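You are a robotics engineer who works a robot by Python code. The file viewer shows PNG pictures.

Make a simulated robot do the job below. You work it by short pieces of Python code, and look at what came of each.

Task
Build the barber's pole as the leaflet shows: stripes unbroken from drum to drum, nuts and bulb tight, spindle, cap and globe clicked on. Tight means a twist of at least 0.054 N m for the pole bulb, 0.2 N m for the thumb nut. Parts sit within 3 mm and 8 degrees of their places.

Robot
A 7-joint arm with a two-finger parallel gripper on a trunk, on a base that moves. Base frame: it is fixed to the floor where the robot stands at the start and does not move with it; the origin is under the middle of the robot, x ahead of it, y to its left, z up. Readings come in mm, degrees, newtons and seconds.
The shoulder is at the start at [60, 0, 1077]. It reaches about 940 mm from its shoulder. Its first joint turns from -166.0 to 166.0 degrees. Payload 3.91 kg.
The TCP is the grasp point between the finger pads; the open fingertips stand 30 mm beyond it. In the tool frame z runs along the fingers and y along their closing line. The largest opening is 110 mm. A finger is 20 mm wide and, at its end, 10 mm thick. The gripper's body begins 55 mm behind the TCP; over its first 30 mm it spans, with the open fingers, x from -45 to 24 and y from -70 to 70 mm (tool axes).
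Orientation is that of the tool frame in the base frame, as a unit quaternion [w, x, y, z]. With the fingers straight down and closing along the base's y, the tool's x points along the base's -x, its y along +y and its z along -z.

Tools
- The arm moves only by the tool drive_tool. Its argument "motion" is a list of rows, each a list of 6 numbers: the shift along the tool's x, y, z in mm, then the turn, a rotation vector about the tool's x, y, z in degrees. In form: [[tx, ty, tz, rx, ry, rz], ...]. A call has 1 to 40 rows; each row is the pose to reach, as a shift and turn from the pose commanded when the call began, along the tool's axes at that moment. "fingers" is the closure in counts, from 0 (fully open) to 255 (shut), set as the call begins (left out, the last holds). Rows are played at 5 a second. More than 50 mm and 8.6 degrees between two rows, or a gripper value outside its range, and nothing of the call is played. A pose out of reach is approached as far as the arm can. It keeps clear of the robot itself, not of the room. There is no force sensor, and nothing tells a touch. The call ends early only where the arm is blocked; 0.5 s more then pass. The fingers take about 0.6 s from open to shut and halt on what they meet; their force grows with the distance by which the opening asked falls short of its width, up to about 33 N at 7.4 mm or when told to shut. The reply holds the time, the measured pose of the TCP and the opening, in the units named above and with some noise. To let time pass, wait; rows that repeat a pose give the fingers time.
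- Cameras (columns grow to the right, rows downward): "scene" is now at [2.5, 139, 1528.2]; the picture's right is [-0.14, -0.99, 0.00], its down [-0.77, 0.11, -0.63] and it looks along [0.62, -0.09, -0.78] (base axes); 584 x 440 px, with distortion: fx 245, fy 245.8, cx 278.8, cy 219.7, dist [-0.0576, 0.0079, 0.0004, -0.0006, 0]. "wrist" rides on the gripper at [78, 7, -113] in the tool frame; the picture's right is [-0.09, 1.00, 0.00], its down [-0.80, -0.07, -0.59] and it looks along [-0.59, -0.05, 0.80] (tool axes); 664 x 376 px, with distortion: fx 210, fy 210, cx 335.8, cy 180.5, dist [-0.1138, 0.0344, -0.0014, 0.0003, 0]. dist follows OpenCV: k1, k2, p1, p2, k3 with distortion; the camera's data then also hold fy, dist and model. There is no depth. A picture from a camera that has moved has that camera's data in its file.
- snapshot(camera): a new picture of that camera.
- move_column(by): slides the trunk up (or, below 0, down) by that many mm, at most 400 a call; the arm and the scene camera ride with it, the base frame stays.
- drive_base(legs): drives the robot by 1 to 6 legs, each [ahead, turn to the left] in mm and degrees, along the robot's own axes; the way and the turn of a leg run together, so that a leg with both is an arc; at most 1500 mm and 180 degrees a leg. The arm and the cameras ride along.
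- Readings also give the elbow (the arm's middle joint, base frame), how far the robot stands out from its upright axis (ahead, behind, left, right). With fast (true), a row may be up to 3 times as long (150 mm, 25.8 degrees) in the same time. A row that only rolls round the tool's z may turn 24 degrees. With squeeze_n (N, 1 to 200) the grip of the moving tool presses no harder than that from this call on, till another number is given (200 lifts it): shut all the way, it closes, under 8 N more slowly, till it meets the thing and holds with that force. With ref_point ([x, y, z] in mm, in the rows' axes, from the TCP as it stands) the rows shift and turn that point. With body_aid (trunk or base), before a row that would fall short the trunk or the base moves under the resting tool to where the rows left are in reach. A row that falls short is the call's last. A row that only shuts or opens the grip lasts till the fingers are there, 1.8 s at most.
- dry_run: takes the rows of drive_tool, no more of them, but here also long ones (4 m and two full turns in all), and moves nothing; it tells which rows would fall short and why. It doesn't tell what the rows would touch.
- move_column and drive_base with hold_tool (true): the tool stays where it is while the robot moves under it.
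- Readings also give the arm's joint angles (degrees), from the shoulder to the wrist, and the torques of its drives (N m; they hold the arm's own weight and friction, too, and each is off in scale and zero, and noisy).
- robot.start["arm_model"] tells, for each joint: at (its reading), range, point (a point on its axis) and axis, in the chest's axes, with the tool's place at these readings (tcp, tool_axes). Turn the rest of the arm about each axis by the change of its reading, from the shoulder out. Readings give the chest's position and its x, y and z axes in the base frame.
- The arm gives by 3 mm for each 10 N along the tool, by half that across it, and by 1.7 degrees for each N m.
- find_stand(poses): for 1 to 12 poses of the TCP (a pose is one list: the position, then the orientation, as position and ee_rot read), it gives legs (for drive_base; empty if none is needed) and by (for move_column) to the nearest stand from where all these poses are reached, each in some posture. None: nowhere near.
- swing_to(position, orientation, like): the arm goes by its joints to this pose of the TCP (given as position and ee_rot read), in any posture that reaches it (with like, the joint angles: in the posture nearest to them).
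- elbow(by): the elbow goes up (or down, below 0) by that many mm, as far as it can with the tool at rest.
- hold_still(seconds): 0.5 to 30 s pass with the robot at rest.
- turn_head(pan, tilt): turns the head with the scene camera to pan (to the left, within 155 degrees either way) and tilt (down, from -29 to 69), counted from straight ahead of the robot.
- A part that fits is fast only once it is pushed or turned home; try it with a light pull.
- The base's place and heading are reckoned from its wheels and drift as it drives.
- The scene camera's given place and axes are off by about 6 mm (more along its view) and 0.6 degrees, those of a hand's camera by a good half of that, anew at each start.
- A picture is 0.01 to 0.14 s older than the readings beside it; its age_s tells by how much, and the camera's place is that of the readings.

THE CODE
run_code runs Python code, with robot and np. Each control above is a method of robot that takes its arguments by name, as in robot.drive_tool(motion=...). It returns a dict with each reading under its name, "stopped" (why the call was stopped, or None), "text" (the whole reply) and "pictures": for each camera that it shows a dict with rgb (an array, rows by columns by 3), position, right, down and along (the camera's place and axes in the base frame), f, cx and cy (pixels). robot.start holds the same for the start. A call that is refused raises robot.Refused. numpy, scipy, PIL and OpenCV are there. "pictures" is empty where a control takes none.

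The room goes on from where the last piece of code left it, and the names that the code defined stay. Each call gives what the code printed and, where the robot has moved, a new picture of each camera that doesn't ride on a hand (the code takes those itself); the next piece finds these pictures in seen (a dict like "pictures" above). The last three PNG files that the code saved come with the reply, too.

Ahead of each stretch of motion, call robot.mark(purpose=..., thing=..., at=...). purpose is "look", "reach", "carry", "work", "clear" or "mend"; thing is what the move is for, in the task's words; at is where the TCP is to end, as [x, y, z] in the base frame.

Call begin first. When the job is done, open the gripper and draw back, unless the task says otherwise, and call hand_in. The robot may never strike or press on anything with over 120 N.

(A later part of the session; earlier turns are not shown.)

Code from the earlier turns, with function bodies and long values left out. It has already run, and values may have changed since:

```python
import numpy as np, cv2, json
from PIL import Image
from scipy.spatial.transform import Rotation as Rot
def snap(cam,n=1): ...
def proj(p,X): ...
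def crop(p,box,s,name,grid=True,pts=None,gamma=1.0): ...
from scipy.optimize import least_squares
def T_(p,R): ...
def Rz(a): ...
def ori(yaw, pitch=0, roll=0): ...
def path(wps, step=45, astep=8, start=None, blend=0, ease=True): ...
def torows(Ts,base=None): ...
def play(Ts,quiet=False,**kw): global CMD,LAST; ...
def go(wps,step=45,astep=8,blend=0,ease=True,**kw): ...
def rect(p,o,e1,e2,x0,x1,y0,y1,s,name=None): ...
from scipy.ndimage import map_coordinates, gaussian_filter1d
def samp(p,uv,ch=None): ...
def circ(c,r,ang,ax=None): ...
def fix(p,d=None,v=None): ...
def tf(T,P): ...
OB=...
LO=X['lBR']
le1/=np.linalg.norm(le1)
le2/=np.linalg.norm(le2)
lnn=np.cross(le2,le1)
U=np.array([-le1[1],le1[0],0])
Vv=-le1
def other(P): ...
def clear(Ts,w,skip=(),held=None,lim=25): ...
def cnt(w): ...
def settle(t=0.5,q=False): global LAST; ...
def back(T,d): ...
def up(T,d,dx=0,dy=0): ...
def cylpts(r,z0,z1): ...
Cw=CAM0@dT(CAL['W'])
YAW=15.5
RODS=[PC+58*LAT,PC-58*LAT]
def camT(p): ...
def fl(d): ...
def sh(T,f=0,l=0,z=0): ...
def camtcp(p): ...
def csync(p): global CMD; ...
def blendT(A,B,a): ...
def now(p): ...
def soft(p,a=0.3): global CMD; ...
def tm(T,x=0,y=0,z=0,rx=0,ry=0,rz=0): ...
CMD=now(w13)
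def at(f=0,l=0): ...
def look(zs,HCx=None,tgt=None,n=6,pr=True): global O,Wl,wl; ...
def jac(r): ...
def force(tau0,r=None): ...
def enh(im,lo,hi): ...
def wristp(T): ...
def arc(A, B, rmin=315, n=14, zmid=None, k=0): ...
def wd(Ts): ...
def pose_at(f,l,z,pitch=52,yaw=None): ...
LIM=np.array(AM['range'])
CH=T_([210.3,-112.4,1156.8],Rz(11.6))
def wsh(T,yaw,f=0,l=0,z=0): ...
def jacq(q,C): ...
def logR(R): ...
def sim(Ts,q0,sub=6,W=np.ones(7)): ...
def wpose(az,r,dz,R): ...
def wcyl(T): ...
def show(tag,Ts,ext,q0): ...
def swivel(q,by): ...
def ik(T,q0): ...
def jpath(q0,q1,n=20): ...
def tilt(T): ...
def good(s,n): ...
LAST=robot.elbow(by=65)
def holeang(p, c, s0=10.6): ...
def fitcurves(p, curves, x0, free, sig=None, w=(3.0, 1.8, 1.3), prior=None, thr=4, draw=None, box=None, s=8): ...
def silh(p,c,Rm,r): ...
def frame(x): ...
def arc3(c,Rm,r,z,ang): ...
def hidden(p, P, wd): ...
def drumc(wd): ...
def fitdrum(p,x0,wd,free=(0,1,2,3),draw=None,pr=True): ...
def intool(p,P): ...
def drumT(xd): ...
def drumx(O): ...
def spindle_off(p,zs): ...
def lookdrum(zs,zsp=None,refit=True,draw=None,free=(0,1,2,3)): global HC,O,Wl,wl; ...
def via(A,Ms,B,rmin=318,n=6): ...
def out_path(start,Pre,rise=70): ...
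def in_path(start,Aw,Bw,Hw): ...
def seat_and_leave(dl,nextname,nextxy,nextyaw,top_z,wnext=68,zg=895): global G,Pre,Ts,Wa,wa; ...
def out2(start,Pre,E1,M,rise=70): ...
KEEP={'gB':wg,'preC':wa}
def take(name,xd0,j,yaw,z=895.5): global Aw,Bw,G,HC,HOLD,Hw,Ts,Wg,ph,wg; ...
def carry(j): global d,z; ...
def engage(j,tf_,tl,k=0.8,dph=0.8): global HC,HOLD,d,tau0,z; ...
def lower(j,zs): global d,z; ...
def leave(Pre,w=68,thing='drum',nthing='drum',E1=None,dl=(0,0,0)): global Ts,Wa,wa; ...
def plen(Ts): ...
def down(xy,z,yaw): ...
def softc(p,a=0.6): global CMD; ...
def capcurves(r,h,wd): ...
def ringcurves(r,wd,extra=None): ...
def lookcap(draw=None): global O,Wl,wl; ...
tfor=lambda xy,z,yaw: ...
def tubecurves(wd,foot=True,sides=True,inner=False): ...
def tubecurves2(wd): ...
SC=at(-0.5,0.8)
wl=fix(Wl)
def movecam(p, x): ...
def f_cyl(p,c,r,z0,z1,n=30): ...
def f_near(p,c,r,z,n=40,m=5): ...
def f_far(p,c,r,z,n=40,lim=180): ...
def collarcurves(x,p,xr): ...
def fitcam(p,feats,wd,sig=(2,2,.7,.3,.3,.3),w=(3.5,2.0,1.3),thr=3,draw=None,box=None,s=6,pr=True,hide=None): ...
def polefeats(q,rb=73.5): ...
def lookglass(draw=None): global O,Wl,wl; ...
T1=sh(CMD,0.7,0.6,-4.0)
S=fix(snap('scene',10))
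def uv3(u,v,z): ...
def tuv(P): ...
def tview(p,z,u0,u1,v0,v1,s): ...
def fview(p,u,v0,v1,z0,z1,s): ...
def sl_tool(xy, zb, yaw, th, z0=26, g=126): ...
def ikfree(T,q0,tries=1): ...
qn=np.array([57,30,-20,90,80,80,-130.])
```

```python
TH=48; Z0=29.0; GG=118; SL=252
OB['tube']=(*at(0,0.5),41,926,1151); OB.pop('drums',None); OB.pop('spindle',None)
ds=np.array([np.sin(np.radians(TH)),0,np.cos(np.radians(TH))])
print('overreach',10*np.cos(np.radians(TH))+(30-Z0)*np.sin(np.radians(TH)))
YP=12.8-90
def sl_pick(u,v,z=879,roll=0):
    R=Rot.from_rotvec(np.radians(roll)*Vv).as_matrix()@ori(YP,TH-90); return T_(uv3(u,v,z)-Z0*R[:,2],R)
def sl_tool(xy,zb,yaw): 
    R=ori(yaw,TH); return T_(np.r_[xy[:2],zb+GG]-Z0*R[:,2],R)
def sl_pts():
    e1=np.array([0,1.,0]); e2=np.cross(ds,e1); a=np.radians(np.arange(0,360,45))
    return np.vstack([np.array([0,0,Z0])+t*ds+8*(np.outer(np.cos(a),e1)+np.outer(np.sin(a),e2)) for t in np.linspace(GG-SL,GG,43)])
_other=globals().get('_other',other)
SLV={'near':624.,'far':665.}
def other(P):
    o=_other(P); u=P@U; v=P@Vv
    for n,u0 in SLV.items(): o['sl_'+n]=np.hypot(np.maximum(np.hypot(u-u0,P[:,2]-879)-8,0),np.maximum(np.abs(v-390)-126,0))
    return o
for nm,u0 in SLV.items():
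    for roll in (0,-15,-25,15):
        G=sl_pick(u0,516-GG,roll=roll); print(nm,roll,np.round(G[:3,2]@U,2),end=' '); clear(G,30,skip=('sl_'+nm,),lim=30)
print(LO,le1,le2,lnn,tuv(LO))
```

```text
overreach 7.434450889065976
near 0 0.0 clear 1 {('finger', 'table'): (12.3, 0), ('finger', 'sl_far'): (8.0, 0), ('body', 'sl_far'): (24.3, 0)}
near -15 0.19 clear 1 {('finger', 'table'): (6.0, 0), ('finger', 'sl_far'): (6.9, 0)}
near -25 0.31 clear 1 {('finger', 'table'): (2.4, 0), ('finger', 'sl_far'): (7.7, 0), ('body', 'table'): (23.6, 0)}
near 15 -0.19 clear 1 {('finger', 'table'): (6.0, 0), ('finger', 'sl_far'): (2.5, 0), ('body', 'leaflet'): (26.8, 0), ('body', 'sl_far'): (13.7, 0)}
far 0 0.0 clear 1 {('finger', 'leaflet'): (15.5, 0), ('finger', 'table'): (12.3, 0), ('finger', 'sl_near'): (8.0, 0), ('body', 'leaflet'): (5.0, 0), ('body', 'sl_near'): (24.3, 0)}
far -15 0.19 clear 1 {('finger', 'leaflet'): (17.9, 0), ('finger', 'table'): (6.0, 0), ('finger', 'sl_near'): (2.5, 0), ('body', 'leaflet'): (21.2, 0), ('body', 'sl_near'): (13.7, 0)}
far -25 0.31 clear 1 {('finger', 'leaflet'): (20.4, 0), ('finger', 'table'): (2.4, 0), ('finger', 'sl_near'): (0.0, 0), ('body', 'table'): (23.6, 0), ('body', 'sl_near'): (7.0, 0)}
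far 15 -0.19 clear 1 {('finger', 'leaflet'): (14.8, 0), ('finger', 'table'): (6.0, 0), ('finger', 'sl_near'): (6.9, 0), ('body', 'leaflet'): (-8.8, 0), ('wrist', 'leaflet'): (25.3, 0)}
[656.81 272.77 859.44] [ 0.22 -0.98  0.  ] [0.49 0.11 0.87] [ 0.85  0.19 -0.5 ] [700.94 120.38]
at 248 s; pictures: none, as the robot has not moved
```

```python
q0=LAST['joint angles']; S0=CMD.copy()
def dn(Ts,start): return path(Ts,step=12,astep=2.5,start=start,ease=False)
G1=sl_pick(624,516-GG); Pre1=up(back(G1,35),10)
A1=up(S0,85)
Tout1=path([up(A1,5,0,50),T_(uv3(600,-130,1190),ori(-50,-15)),up(back(Pre1,50),40),Pre1],blend=50,start=A1); wd(Tout1)
s=show('out1',path([A1],start=S0)+Tout1,path([G1],start=Pre1),q0); clear(dn(Tout1,A1),100,lim=30); qG1=s[-1,:7]
Y1=YAW-90
def carry1(G,start=None):
    L=up(G,60); M1=T_(uv3(575,250,1070),ori(YP,-15)); M2=T_(uv3(570,-150,1300),ori(Y1,35))
    return path([L,M1,M2,sl_tool(at(0,85),1192,Y1),sl_tool(RODS[0],1181,Y1)],blend=40,start=G if start is None else start)
Tin1=carry1(G1); wd(Tin1)
E=path([sl_tool(RODS[0],899,Y1)],start=Tin1[-1])
s=show('in1',Tin1,E,qG1); clear(dn(Tin1,G1),16,skip=('sl_near',),held=sl_pts(),lim=30); clear(E,22,lim=30); wd(E); qR1=s[-1,:7]
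print(np.round(s[::3,:10]).astype(int))
```

```text
wrist distance 433..563
out1 L 1076 end [-22.  57.  33.  97.  53.   8.  73.] ext [ -25.   63.   33.   92.   52.    7.   73.  540.  126. 1303.] j2 2..63 j4max 120 err 0.1
clear 87 {('finger', 'rod1'): (16.1, 8), ('finger', 'sl_far'): (22.0, 86)}
wrist distance 429..560
in1 L 1037 end [-43. -20. -64. 116. -69.  66.  91.] ext [ -94.  -39. -122.  137. -112.   66.  141.  368. -335. 1442.] j2 -39..59 j4max 137 err 0.6
clear 89 {('finger', 'table'): (24.2, 0), ('finger', 'sl_far'): (15.4, 0), ('held', 'table'): (23.6, 0), ('held', 'sl_far'): (27.1, 0), ('held', 'rod1'): (11.7, 88)}
clear 8 {('finger', 'rod1'): (7.0, 3), ('finger', 'tube'): (10.3, 7), ('body', 'rod1'): (28.3, 5)}
wrist distance 337..437
[[ -26   59   31   93   53    9   75  528  126 1324]
 [ -46   36    1  103   40   28  103  402  115 1443]
 [ -59   22  -16  109   17   46  121  339   61 1496]
 [ -60   11  -23  112   -1   61  125  317   -3 1523]
 [ -59    2  -27  113  -18   76  124  300  -64 1536]
 [ -55   -6  -30  114  -36   87  118  283 -117 1538]
 [ -49  -16  -37  120  -49   85  109  250 -179 1530]
 [ -42  -22  -48  120  -63   78   98  223 -211 1519]
 [ -43  -20  -64  116  -69   66   91  230 -213 1520]
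 [ -55   -8  -87  128  -74   46  105  282 -164 1533]
 [ -88  -29 -115  136 -103   60  133  336 -291 1481]]
at 248 s; pictures: none, as the robot has not moved
```

```python
def carry1(G,start=None,u2=660,z2=1270):
    L=up(G,60); M1=T_(uv3(600,250,1060),ori(YP,-15)); M2=T_(uv3(u2,-180,z2),ori(Y1,35))
    return path([L,M1,M2,sl_tool(at(8,95),1192,Y1),sl_tool(RODS[0],1181,Y1)],blend=40,start=G if start is None else start)
for u2 in (575,640,700):
    Tin1=carry1(G1,u2=u2); s=show('in1 %d'%u2,Tin1,E,qG1); qR1=s[-1,:7]
    P1=sl_tool(RODS[0],899,Y1); G2=sl_pick(665,516-GG,roll=-15); Pre2=up(back(G2,35),10)
    Tout2=path([back(P1,40),T_(uv3(u2-20,-300,1110),ori(Y1,35)),T_(uv3(640,50,1080),ori(YP,-15)),up(back(Pre2,50),30),Pre2],blend=40,start=P1); wd(Tout2)
    s=show('  out2',Tout2,path([G2],start=Pre2),qR1); qG2=s[-1,:7]
    clear(dn(Tout2,P1),28,skip=('sl_near',),lim=25)
    for yi in (30,50):
        Tin2=path([up(G2,60,-15,0),T_(uv3(600,250,1060),ori(YP+8,-15)),T_(uv3(u2,-200,1270),ori(-25,35)),sl_tool(at(-45,30),1205,yi-20),sl_tool(RODS[1],1181,yi)],blend=40,start=G2)
        E2=path([sl_tool(RODS[1],1150,yi),sl_tool(RODS[1],1065,76),sl_tool(RODS[1],899,76)],start=Tin2[-1])
        s=show('  in2 %d'%yi,Tin2,E2,qG2); print('   j6max',s[:,5].max().round(),'j4min',s[:,3].min().round(),'j7',s[:,6].min().round(),s[:,6].max().round())
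```

```text
in1 575 L 1019 end [-40. -18. -62. 116. -68.  64.  90.] ext [ -24.   57.  -75.  137.  -52.  -17.  116.  553.   60. 1356.] j2 -19..59 j4max 137 err 0.9
wrist distance 315..535
  out2 L 924 end [-46.  51.   1.  98. 116.  21.  18.] ext [ -47.   57.    1.   92.  118.   21.   18.  446.  191. 1329.] j2 9..57 j4max 141 err 0.1
clear 79 {('finger', 'rod1'): (10.0, 0), ('finger', 'tube'): (19.6, 0), ('finger', 'sl_far'): (22.5, 78)}
  in2 30 L 1195 end [-74. -83. -49.  73. -61.  95. -36.] ext [ -82.  -84.  -99.   56.  -34.  100. -105.  330. -476. 1191.] j2 -84..55 j4max 134 err 0.6
   j6max 114.0 j4min 47.0 j7 -105.0 98.0
  in2 50 L 1202 end [-83. -80. -49.  54. -55. 111. -56.] ext [ -82.  -84.  -99.   56.  -34.  100. -105.  331. -476. 1192.] j2 -84..55 j4max 134 err 0.4
   j6max 115.0 j4min 47.0 j7 -105.0 98.0
in1 640 L 1036 end [-35. -16. -60. 116. -65.  61.  88.] ext [ -25.   61.  -78.  137.  -58.  -21.  124.  560.   73. 1335.] j2 -17..61 j4max 137 err 0.5
wrist distance 325..535
  out2 L 935 end [-11.  66.  51.  98.  58. -15.  46.] ext [ -15.   71.   49.   92.   57.  -14.   45.  585.   91. 1255.] j2 14..71 j4max 139 err 1.3
clear 80 {('finger', 'rod1'): (10.0, 0), ('finger', 'tube'): (19.6, 0), ('finger', 'sl_far'): (22.5, 79)}
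  in2 30 L 1217 end [  97.   96.  147.  114.  107.  -96. -171.] ext [  77.  106.  147.  134.  123.  -99. -171.  444. -432. 1085.] j2 56..106 j4max 134 err 477.1
   j6max -11.0 j4min 94.0 j7 -171.0 45.0
  in2 50 L 1224 end [  88.  100.  147.  122.  113.  -97. -170.] ext [  77.  104.  147.  134.  123.  -97. -170.  444. -435. 1096.] j2 50..104 j4max 134 err 484.7
   j6max -10.0 j4min 94.0 j7 -170.0 45.0
in1 700 L 1068 end [-32. -14. -58. 116. -64.  60.  88.] ext [ -26.   61.  -78.  137.  -59.  -21.  124.  560.   74. 1333.] j2 -15..61 j4max 137 err 5.0
wrist distance 328..535
  out2 L 966 end [-15.  63.  45.  98.  49. -11.  59.] ext [ -18.   68.   44.   92.   49.  -11.   58.  570.  104. 1273.] j2 17..68 j4max 139 err 0.7
clear 83 {('finger', 'rod1'): (10.0, 0), ('finger', 'tube'): (19.6, 0), ('finger', 'sl_far'): (22.5, 82)}
  in2 30 L 1251 end [-68. -74. -63.  73. -46.  86. -43.] ext [ -82.  -84.  -99.   56.  -34.  100. -105.  330. -476. 1191.] j2 -84..65 j4max 125 err 0.6
   j6max 115.0 j4min 47.0 j7 -105.0 101.0
  in2 50 L 1256 end [-79. -74. -63.  54. -43. 105. -62.] ext [ -82.  -84.  -99.   56.  -34.  100. -105.  331. -476. 1192.] j2 -84..65 j4max 124 err 0.6
   j6max 115.0 j4min 47.0 j7 -105.0 101.0
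at 248 s; pictures: none, as the robot has not moved
```

```python
A1=up(S0,85)
Tout1=path([up(A1,8,0,50),T_(uv3(600,-130,1190),ori(-50,-15)),up(back(Pre1,50),40),Pre1],blend=50,start=A1)
tx=robot.dry_run(motion=torows(path([A1],start=S0)+Tout1))['text']; print(tx); assert 'every row' in tx
robot.mark(purpose='clear',thing='glass tube',at=[float(v) for v in A1[:3,3]])
play([up(S0,1.0),up(S0,2.0)]+path([A1],start=up(S0,2.0),step=35),quiet=True,fingers=cnt(100))
Wt=snap('wrist',10); KEEP['glassdone']=fix(Wt)
robot.mark(purpose='reach',thing='sleeve',at=[float(v) for v in G1[:3,3]])
r=play(Tout1,fingers=cnt(31)); settle(q=True); Wa=snap('wrist',10); wa=fix(Wa); KEEP['preS1']=wa
Image.fromarray(Wa['rgb']).resize((1328,752)).save('w.png'); print(camtcp(wa)[:3,3]-CMD[:3,3])
Image.fromarray(tview(wa,879,595,710,230,550,4)).save('c.png')
crop(Wt,(270,25,410,165),7,'d.png');
```

```text
every row is in reach
t 256.1 pos [527.  480.5 935.4] err [-2.74 -4.16 -1.16] aerr [-0.13  0.02  0.26] grip 30.9 stopped None
  q [-22.2, 56.6, 33.0, 97.5, 53.4, 8.3, 72.3] tau [-0.33, -22.43, 6.29, -5.69, 0.01, 0.07, 0.08] chest [210.4, -113.3, 1154.9] elbow [535.6, 106.0, 1337.3]
[-1.99 -3.37 -1.53]
at 257 s; pictures: scene, w.png, c.png, d.png
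```

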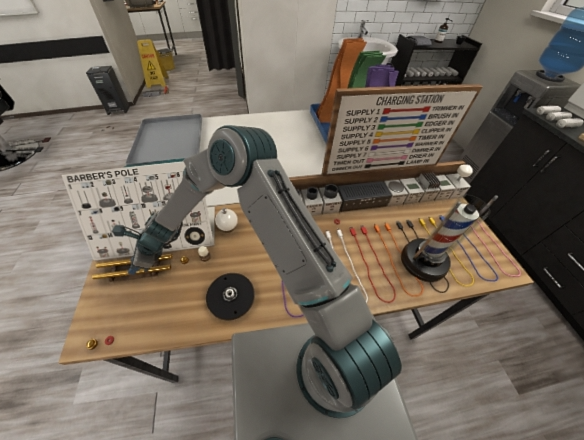

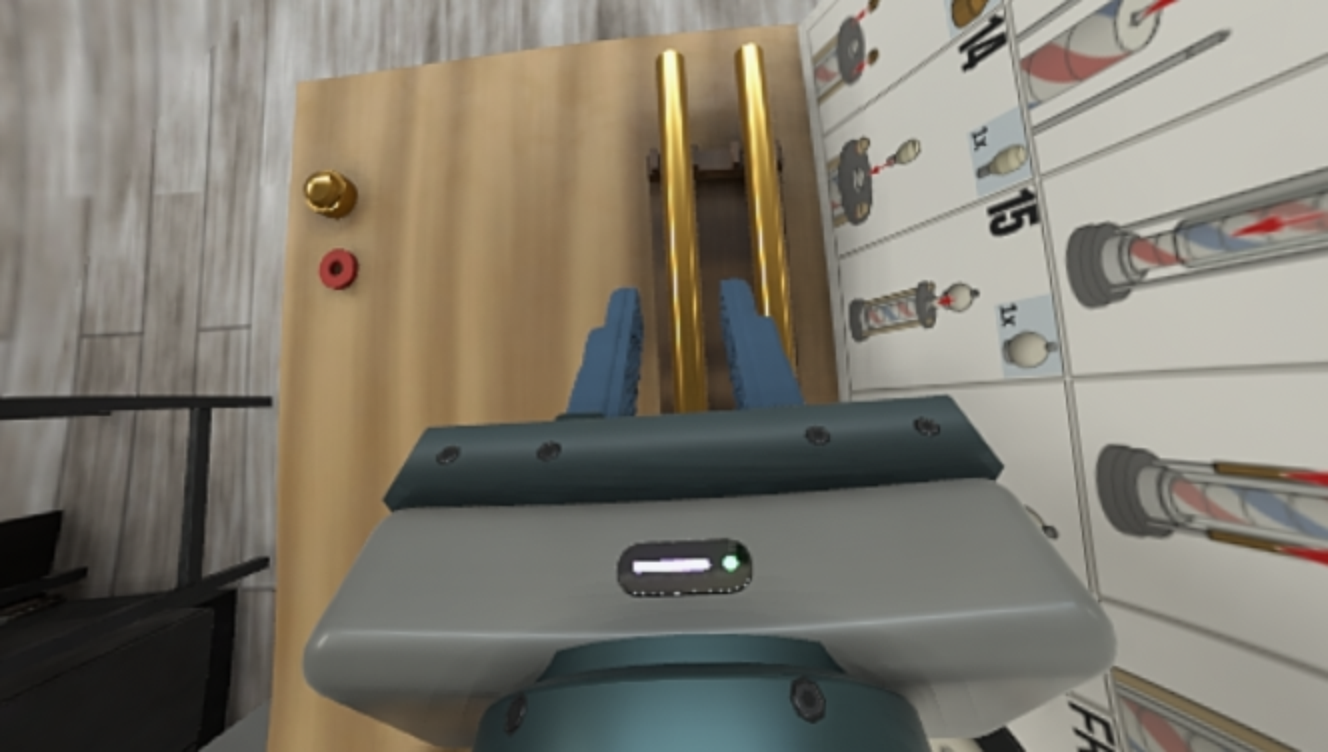

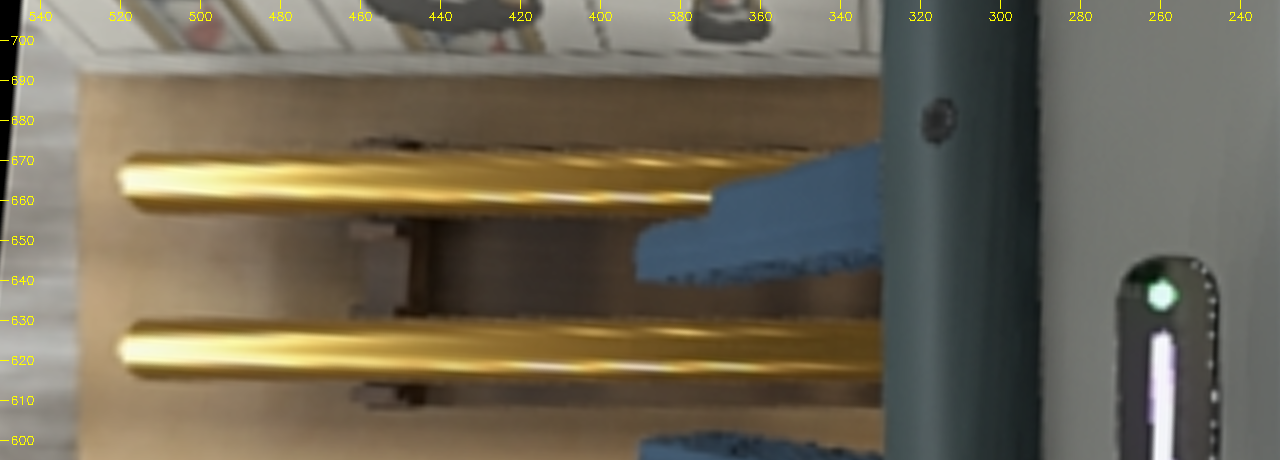

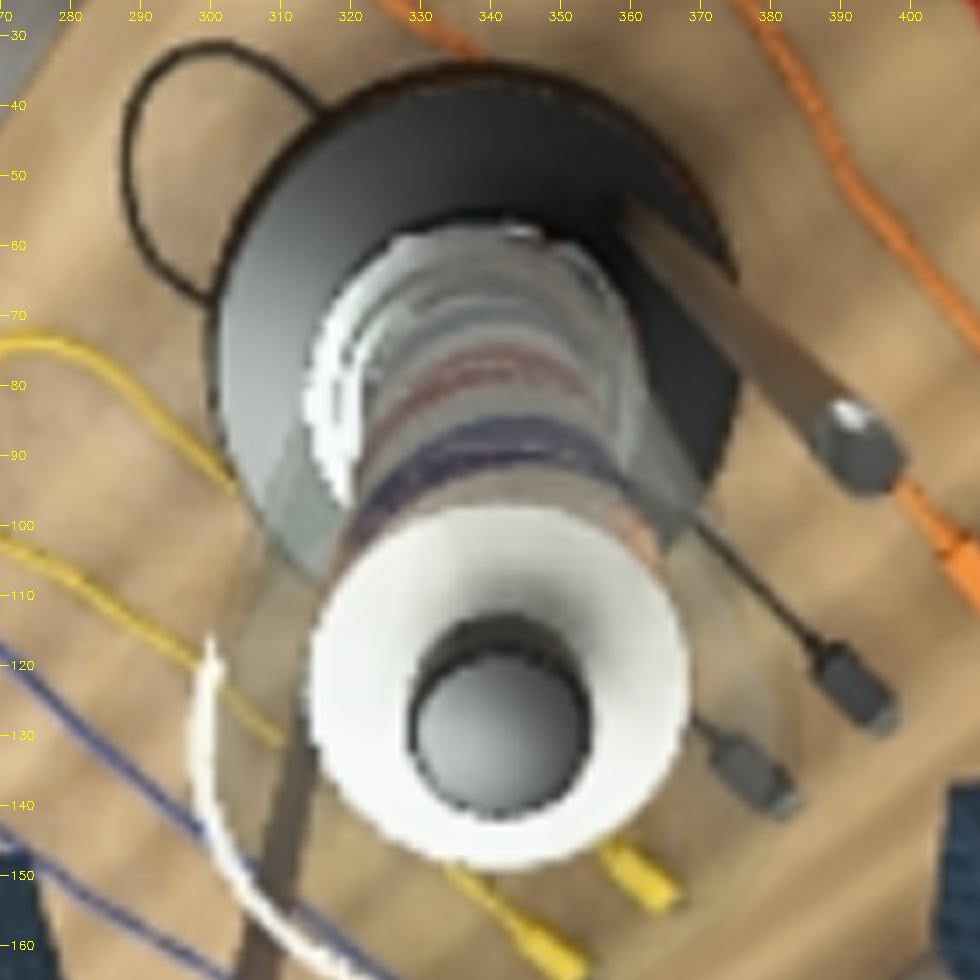

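```python
def slcurves(wd,L=150,R0=None):
  # x: end point (3), turn of the axis (2, about R0's x and y), unused, radius; R0's z runs from the foot end along the sleeve
  def curves(x,p,xr):
    def fr(x): return np.array(x[:3]),R0@Rot.from_rotvec(np.radians([x[4],x[5],0])).as_matrix()
    c,Rm=fr(x); r=x[6]; xm=x if xr is None else xr; a0,ha,dz=silh(p,*fr(xm),r); a1,h1,_=silh(p,c,Rm,r); out=[]
    an=np.linspace(-ha+12,ha-12,24)+a0; out.append((*arc3(c,Rm,r,0,an),np.ones(24,bool)))
    for sg in(-1,1):
        zz=np.linspace(3,L,70); P,_=arc3(c,Rm,r,zz,np.full(70,a1+sg*h1)); out.append((P,np.tile(Rm[:,2],(70,1)),np.ones(70,bool)))
    if xr is None: out=[(P,T,m&~hidden(p,P,wd)) for P,T,m in out]
    return out
  return curves
RS=np.c_[U,np.array([0,0,1.]),-Vv]; print(np.linalg.det(RS))
def slT(x,R0): return T_(x[:3],R0@Rot.from_rotvec(np.radians([x[4],x[5],0])).as_matrix())
xs={}
for nm,u0 in (('near',623),('far',664.3)):
    x,n,e=fitcurves(wa,slcurves(31,170 if nm=='near' else 130,RS),[*uv3(u0,515.5,879),0,0,0,7.7],(0,1,5,6),draw='d.png' if nm=='near' else None,s=6); xs[nm]=x; print(nm,tuv(x[:3]),x[2:],n,e)
for k in ('preE','gdE','preD'):
    p=KEEP[k]; zs_=[]
    for v in (280,290,500,505):
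        zz=np.arange(866,893,0.1); col=samp(p,proj(p,[uv3(623,v,z) for z in zz])); g=np.linalg.norm(gaussian_filter1d(col,5,axis=0,order=1),axis=1)
        lo=zz[:100][g[:100].argmax()]; zs_.append(round(lo,1))
    print(k,'lower edge',zs_)
```

```text
1.0000000000000002
code79:23: RuntimeWarning: invalid value encountered in arccos
  d=Rm.T@(p['position']-c); a=np.degrees(np.arctan2(d[1],d[0])); h=np.degrees(np.arccos(r/np.hypot(d[0],d[1]))); return a,h,d[2]
near [624.36 513.09] [879.     0.     0.    -0.18   6.36] 149 0.37349480585924655
far [664.15 512.45] [879.     0.     0.    -0.07   7.71] 131 0.26383614410509554
preE lower edge [np.float64(871.0), np.float64(871.0), np.float64(871.2), np.float64(871.1)]
gdE lower edge [np.float64(871.7), np.float64(871.2), np.float64(867.5), np.float64(866.7)]
preD lower edge [np.float64(871.9), np.float64(872.2), np.float64(872.4), np.float64(872.3)]
at 257 s; pictures: d.png
```

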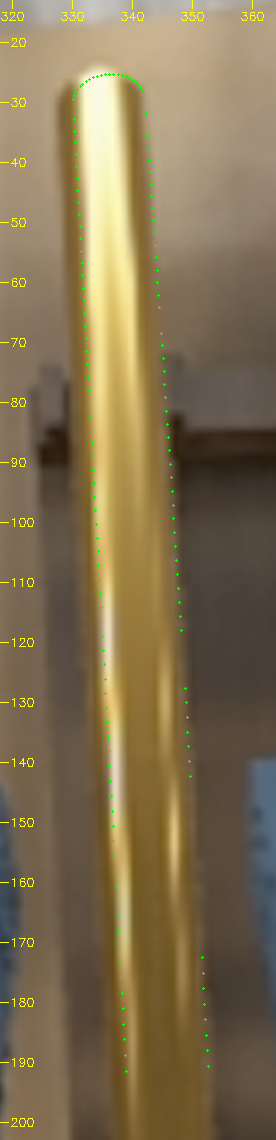

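```python
import matplotlib
```

```text
Traceback (most recent call last):
  File "code163", line 2, in <module>
    import matplotlib
ModuleNotFoundError: No module named 'matplotlib'
at 257 s; pictures: none, as the robot has not moved
```

```python
def brass(p):
    im=p['rgb'].astype(float); f=np.clip((1-(im[...,2]+4)/(im[...,0]+4))*300,0,255); f=np.maximum(f,np.clip((im[...,0]-185)*8,0,215)); q=dict(p); q['rgb']=np.repeat(f[...,None],3,2).astype(np.uint8); return q
wb=brass(wa)
Image.fromarray(np.vstack([tview(wa,879,605,680,380,530,8),tview(wb,879,605,680,380,530,8)])).save('c.png')
for nm,u0 in (('near',622.8),('far',664.3)):
    x,n,e=fitcurves(wb,slcurves(31,170 if nm=='near' else 130,RS),[*uv3(u0,514,879),0,0,0,7.7],(0,1,5,6),w=(1.3,1.0)); xs[nm]=x; print(nm,tuv(x[:3]),x[2:],n,e)
```

```text
near [622.61 513.48] [879.     0.     0.    -0.09   7.2 ] 154 0.13817268994010876
far [664.29 513.4 ] [879.     0.     0.    -0.06   7.09] 146 0.18060267205351455
at 257 s; pictures: c.png
```

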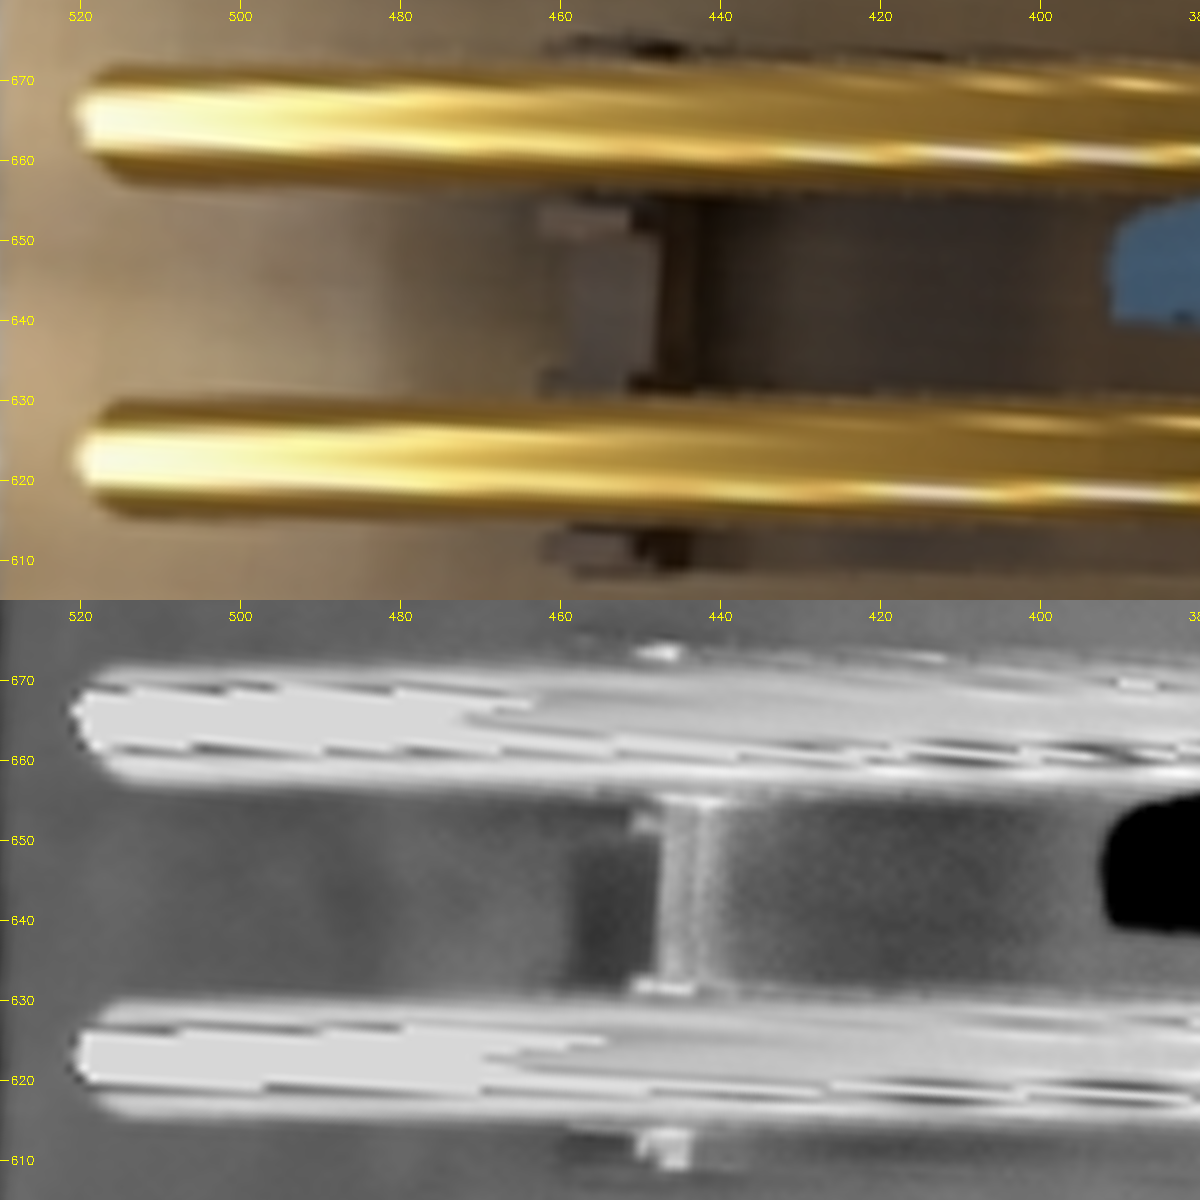

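```python
softc(wa,0.8)
G1=sl_pick(622.6,513.5-GG,z=879)
robot.mark(purpose='reach',thing='sleeve',at=[float(v) for v in G1[:3,3]])
r=go([up(back(G1,12),8),G1],step=16); 
Wg=snap('wrist',10); wg=fix(Wg); print(camtcp(wg)[:3,3]-G1[:3,3])
x,n,e=fitcurves(brass(wg),slcurves(31,150,RS),xs['near'],(0,1,5,6),w=(2.5,1.3,1.0),draw='d.png',s=5); print(tuv(x[:3]),x[2:],n,e)
Ot=np.linalg.inv(camtcp(wg))@slT(x,RS); print('foot in tool',Ot[:3,3],'axis',Ot[:3,2],'crosses x=0 at',Ot[:3,3]-Ot[0,3]/Ot[0,2]*Ot[:3,2])
Image.fromarray(Wg['rgb']).resize((1328,752)).save('w.png')
```

```text
t 257.8 pos [526.1 504.4 899.4] err [ 2.36 -0.35 -1.15] aerr [-0.08  0.03 -0.  ] grip 30.9 stopped None
  q [-24.9, 62.3, 32.4, 92.0, 53.3, 6.9, 71.7] tau [-0.43, -23.21, 6.46, -5.72, 0.05, 0.12, 0.09] chest [210.5, -113.3, 1154.8] elbow [535.5, 122.7, 1304.8]
[ 2.96 -0.08  0.27]
[623.54 513.5 ] [879.     0.     0.    -0.19   7.13] 161 0.20275109302989666
foot in tool [ 88.23  -2.43 108.5 ] axis [-0.74  0.   -0.67] crosses x=0 at [ 0.   -2.4  29.32]
at 258 s; pictures: scene, d.png, w.png
```

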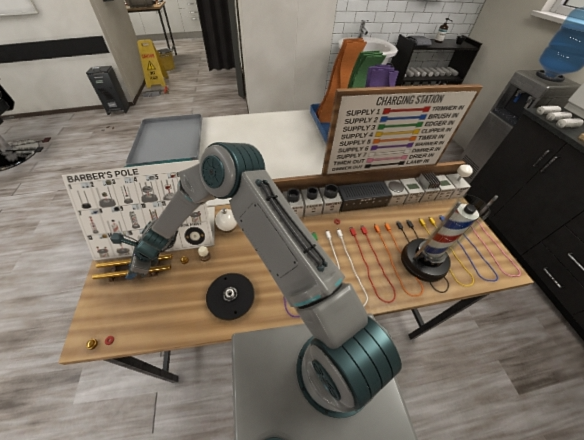

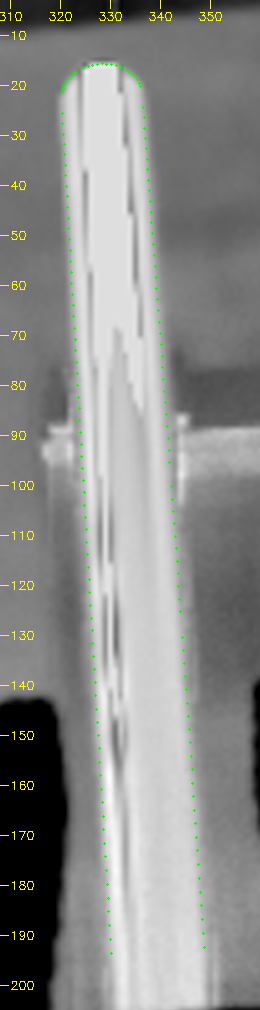

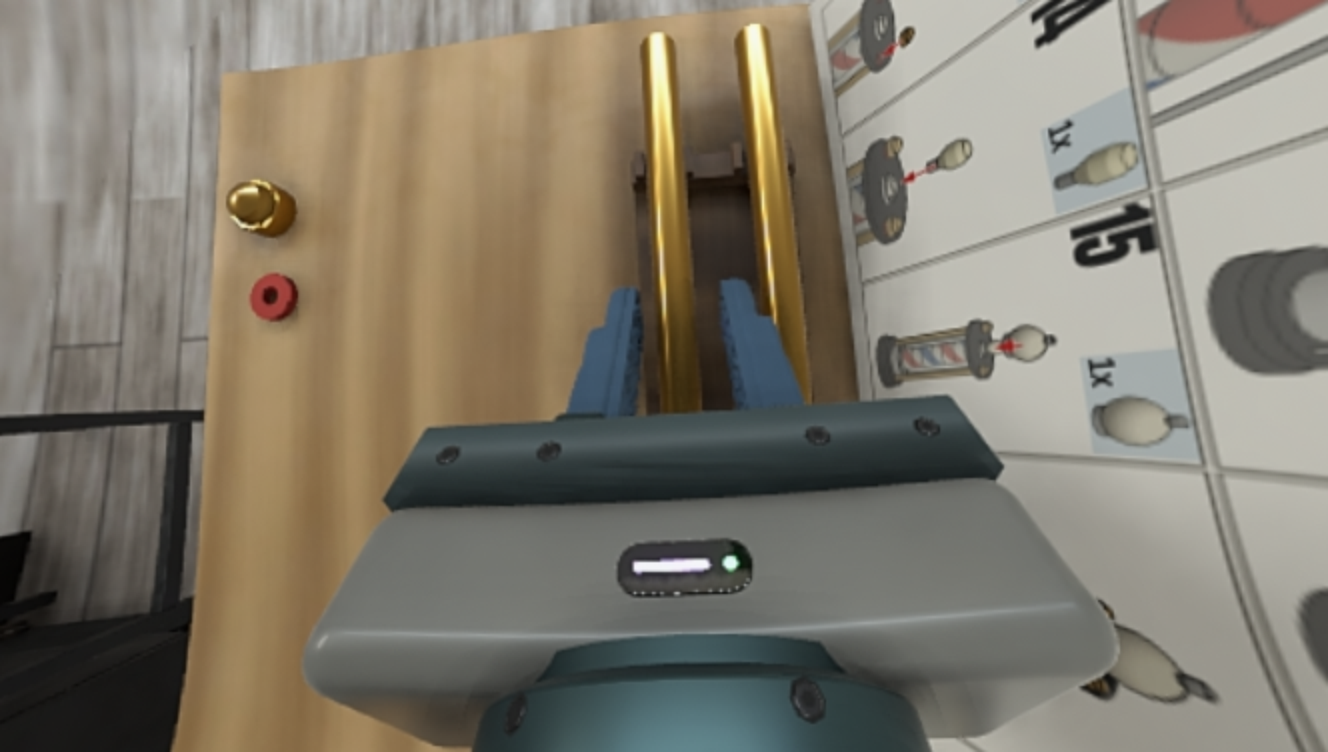

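```python
softc(wg,0.5)
T1=up(tm(CMD,y=-2.0),-1.6)
play([T1],quiet=True)
play([T1]*2,fingers=255,squeeze_n=200,quiet=True); settle()
Wg=snap('wrist',10); wg=fix(Wg); KEEP['gS1']=wg
def fitsl(p,x0,R0,wd=15,free=(0,1,5),L=150,draw=None):
    x,n,e=fitcurves(brass(p),slcurves(wd,L,R0),x0,free,w=(2.5,1.3,1.0),draw=draw,s=5)
    Ot=np.linalg.inv(camtcp(p))@slT(x,R0); print('foot in tool',Ot[:3,3],'axis',np.round(Ot[:3,2],4).tolist(),'crosses x=0 at',Ot[:3,3]-Ot[0,3]/Ot[0,2]*Ot[:3,2],n,round(e,2))
    return x
x=fitsl(wg,[*x[:6],7.15],RS,draw='d.png'); print(tuv(x[:3]),x[2:])
HC=np.linalg.inv(camT(wg))@slT(x,RS); HOLD=Cw@HC; print(np.round(HOLD,3))
```

```text
t 259.7 pos [523.5 502.8 899.5] err [ 0.23 -1.47  0.41] aerr [-0.04  0.05  0.1 ] grip 15.5 stopped None
  q [-24.6, 62.7, 33.1, 92.4, 53.3, 6.1, 71.3] tau [0.05, -23.53, 6.98, -5.2, 0.01, 0.12, 0.07] chest [210.5, -113.3, 1154.8] elbow [540.3, 123.1, 1302.1]
foot in tool [ 89.37  -0.06 105.89] axis [-0.7443, -0.0009, -0.6679] crosses x=0 at [ 0.   -0.17 25.69] 119 0.19
[621.89 511.41] [879.     0.     0.    -0.19   7.15]
[[ -0.     0.67  -0.74  89.37]
 [  1.     0.    -0.    -0.06]
 [ -0.    -0.74  -0.67 105.89]
 [  0.     0.     0.     1.  ]]
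at 260 s; pictures: scene, d.png
```

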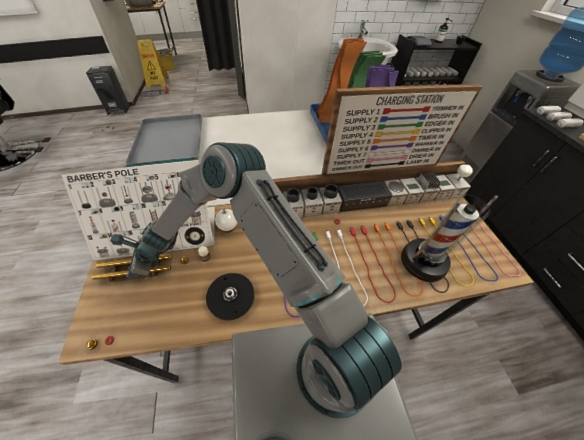

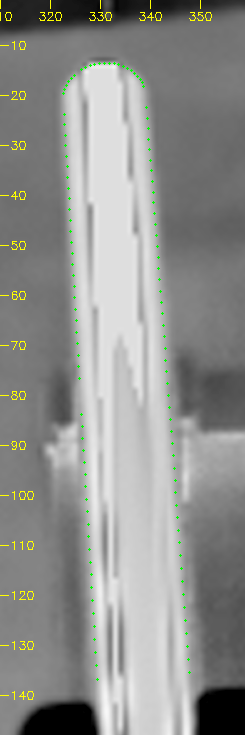

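```python
HC[:3,3]*=1+1.2/np.linalg.norm(HC[:3,3]); HOLD=Cw@HC; print(HOLD[:3,3])
softc(wg,0.3)
def sl_tool(xy,zb,yaw):
    # sleeve frame: z up along the sleeve, x = tool y
    return T_(np.r_[xy[:2],zb],Rz(yaw+90))@np.linalg.inv(HOLD)
print(np.round(sl_tool(RODS[0],1181,-66),2),np.round(ori(-66,48),2))
def sl_pts(): return tf(HOLD,cylpts(7.7,0,252)[::3])
Y1=-68
def carry1(u2,z2,v2=-180,u1=600):
    L=up(CMD,60); M1=T_(uv3(u1,250,1060),ori(YP,-15)); M2=T_(uv3(u2,v2,z2),ori(Y1,35))
    return path([L,M1,M2,sl_tool(at(3,95),1196,Y1),sl_tool(RODS[0],1186,Y1)],blend=35)+[sl_tool(RODS[0],1179,Y1)]
E=path([sl_tool(RODS[0],899,Y1)],start=sl_tool(RODS[0],1179,Y1),step=28)
q0=np.array(LAST['joint angles'])
for a in [(540,1270),(575,1270),(610,1270),(640,1270),(610,1220),(575,1320)]:
    Tin1=carry1(*a); s=show(str(a),Tin1,E,q0); print('    maxstep',np.abs(np.diff(s[:,:7],axis=0)).max(0).round())
wd(E)
```

```text
[ 89.42  -0.08 107.09]
[[  -0.27    0.91    0.3   613.73]
 [   0.61    0.41   -0.68 -389.35]
 [  -0.74   -0.     -0.67 1319.07]
 [   0.      0.      0.      1.  ]] [[-0.27  0.91  0.3 ]
 [ 0.61  0.41 -0.68]
 [-0.74  0.   -0.67]]
(540, 1270) L 1027 end [-44. -27. -62. 118. -74.  67.  88.] ext [ -87.  -42. -116.  140. -118.   67.  136.  342. -357. 1430.] j2 -42..59 j4max 140 err 0.3
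    maxstep [10.  9. 15.  3.  9.  9. 13.]
(575, 1270) L 1029 end [-41. -25. -61. 118. -72.  64.  87.] ext [ -89.  -40. -118.  140. -118.   65.  138.  347. -347. 1438.] j2 -40..59 j4max 140 err 0.3
    maxstep [10.  9. 15.  3.  9.  9. 13.]
(610, 1270) L 1036 end [-39. -23. -60. 118. -71.  62.  86.] ext [ -90.  -38. -120.  140. -118.   63.  138.  350. -339. 1444.] j2 -38..59 j4max 140 err 0.3
    maxstep [16.  9. 15.  3.  9.  9. 13.]
(640, 1270) L 1046 end [-37. -21. -59. 118. -70.  60.  85.] ext [ -24.   62.  -80.  140.  -50.  -29.  111.  566.   69. 1328.] j2 -23..62 j4max 140 err 0.3
    maxstep [10. 18. 15.  3.  9. 17. 13.]
(610, 1220) L 1029 end [-39. -23. -60. 118. -71.  62.  86.] ext [ -90.  -38. -120.  140. -118.   63.  138.  350. -339. 1443.] j2 -38..59 j4max 140 err 0.3
    maxstep [15.  9. 15.  3.  9.  9. 13.]
(575, 1320) L 1046 end [-42. -25. -61. 118. -73.  65.  87.] ext [ -88.  -40. -118.  140. -118.   65.  137.  346. -349. 1436.] j2 -40..59 j4max 140 err 0.3
    maxstep [10.  9. 15.  3.  9.  9. 13.]
wrist distance 324..431
at 260 s; pictures: none, as the robot has not moved
```

```python
Tin1=carry1(560,1270); SLV.pop('near',None)
c=clear(dn(Tin1,CMD),16,held=sl_pts(),lim=25); tx=robot.dry_run(motion=torows(Tin1))['text']; print(tx,len(Tin1)); assert 'every row' in tx and all(v[0]>7 for v in c.values())
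robot.mark(purpose='carry',thing='sleeve',at=[float(v) for v in sl_tool(RODS[0],899,Y1)[:3,3]])
r=play(Tin1,quiet=True); settle(); tau0=LAST['joint torques']
Wl=snap('wrist',12); wl=fix(Wl); O=camT(wl)@HC; print('foot by grip',fl(O[:2,3]-RODS[0]),O[2,3],'tilt',np.degrees(fl(O[:2,2])))
Image.fromarray(Wl['rgb']).resize((1328,752)).save('w.png')
pts=np.vstack([proj(wl,tf(O,circ([0,0,0],7.5,np.arange(0,360,15))))]+[proj(wl,circ([*c,1171],3.8,np.arange(0,360,30))) for c in RODS])
crop(Wl,(295,0,375,70),14,'c.png',pts=pts,gamma=0.9);
```

```text
clear 88 {('finger', 'table'): (22.4, 0), ('finger', 'sl_far'): (17.2, 0), ('held', 'table'): (23.7, 0), ('held', 'rod1'): (9.7, 87)}
every row is in reach 26
t 265.8 pos [ 615.  -389.8 1315.9] err [ 0.63 -0.72 -1.17] aerr [-0.12  0.2  -0.01] grip 15.5 stopped None
  q [-42.7, -25.5, -61.7, 118.7, -73.4, 65.0, 87.3] tau [-0.15, 4.56, 5.05, -8.56, -0.89, -0.12, 0.1] chest [210.4, -113.4, 1157.1] elbow [212.3, -238.6, 1509.5]
foot by grip [-1.07 -1.41] 1176.458748040705 tilt [0.16 0.07]
at 266 s; pictures: scene, w.png, c.png
```

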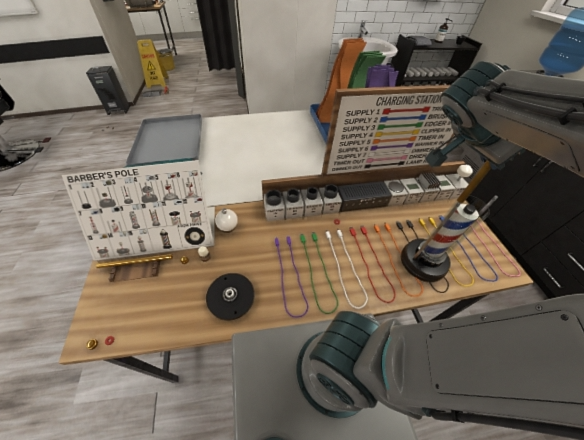

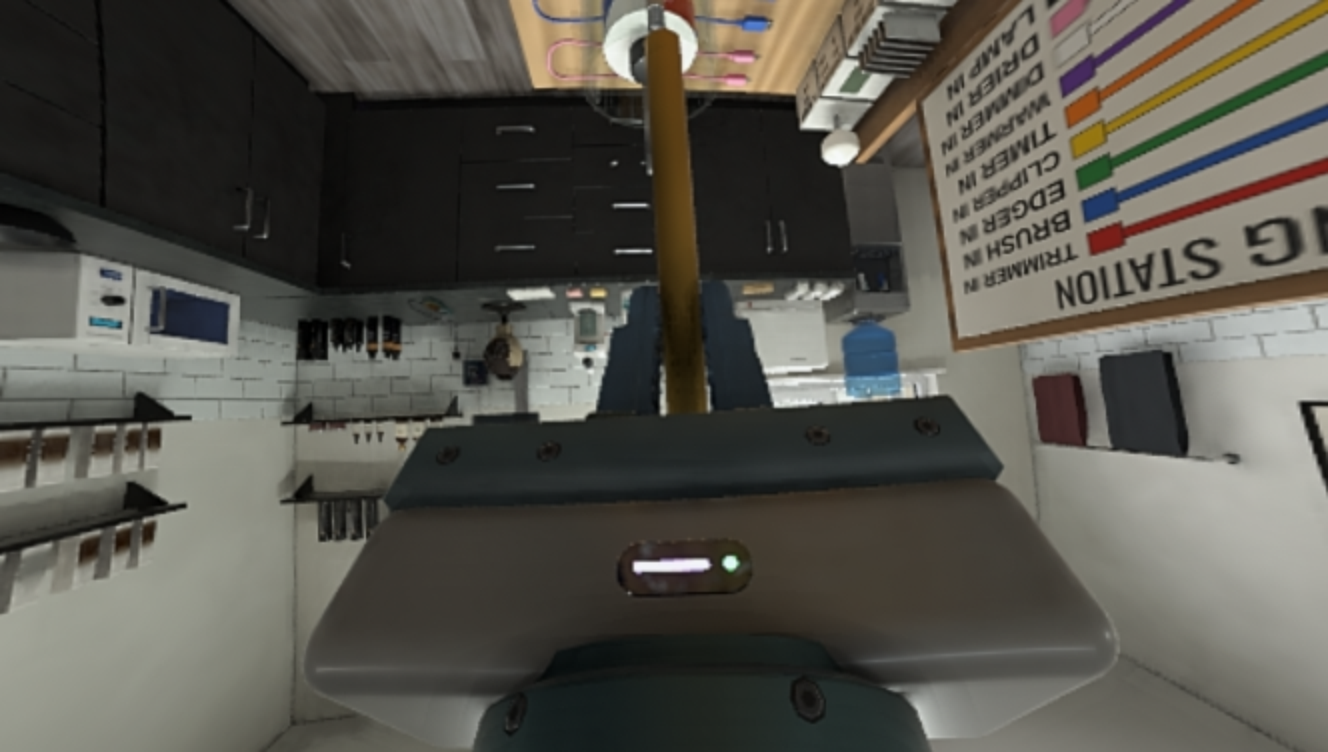

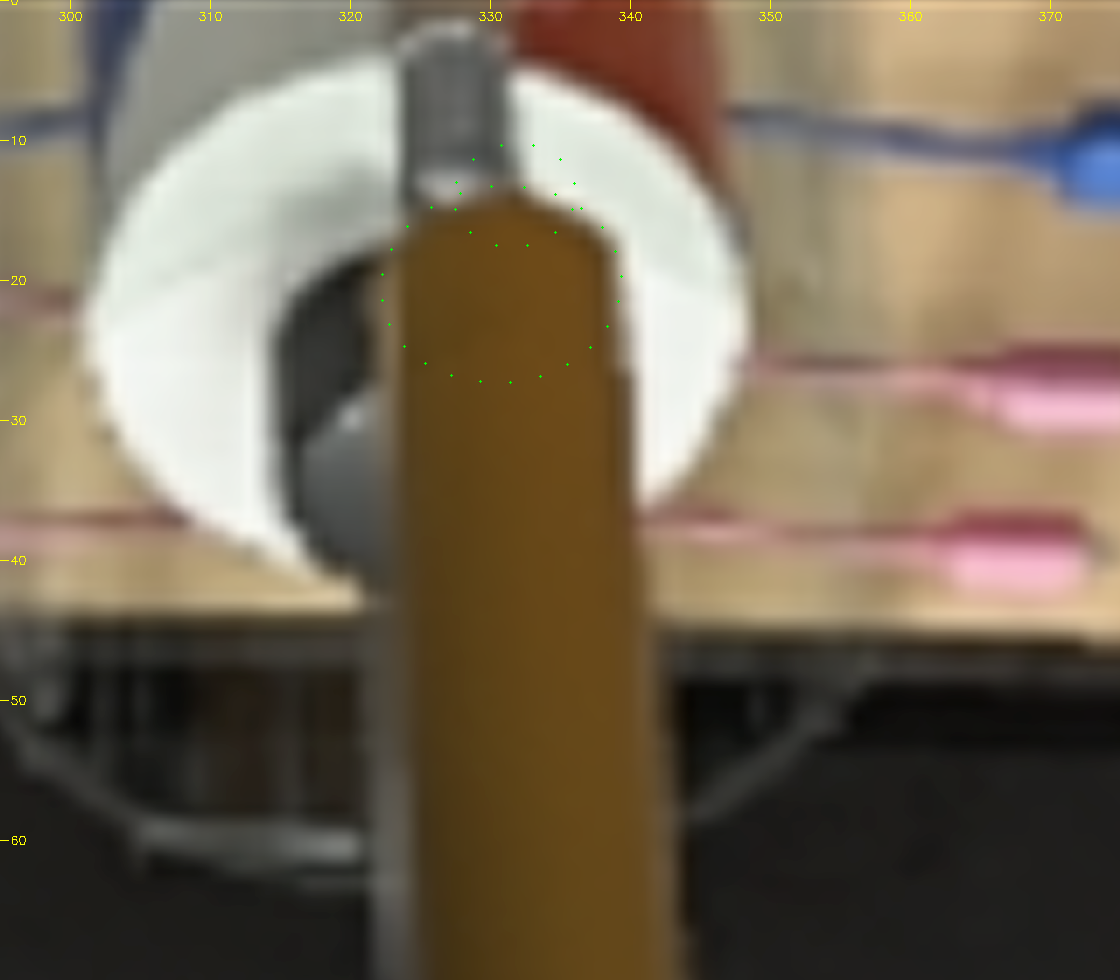

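```python
S=fix(snap('scene',12))
pts=np.vstack([proj(S,tf(O,[[0,0,z] for z in range(0,100,8)]))]+[proj(S,np.c_[np.tile(c,(12,1)),np.linspace(1060,1171,12)]) for c in RODS])
crop(S,(445,165,505,230),16,'s.png',pts=pts,gamma=0.8)
crop(Wl,(300,0,360,100),10,'c.png',gamma=0.5,pts=np.vstack([proj(wl,circ([*RODS[1],1171],3.8,np.arange(0,360,30))),proj(wl,circ([*SC,1125.5],27.4,np.arange(0,360,10))),proj(wl,circ([*RODS[0],1158],3.8,np.arange(0,360,30)))]));
crop(KEEP['topE'],(250,100,430,200),7,'d.png',gamma=0.8);
```

```text
at 266 s; pictures: s.png, c.png, d.png
```

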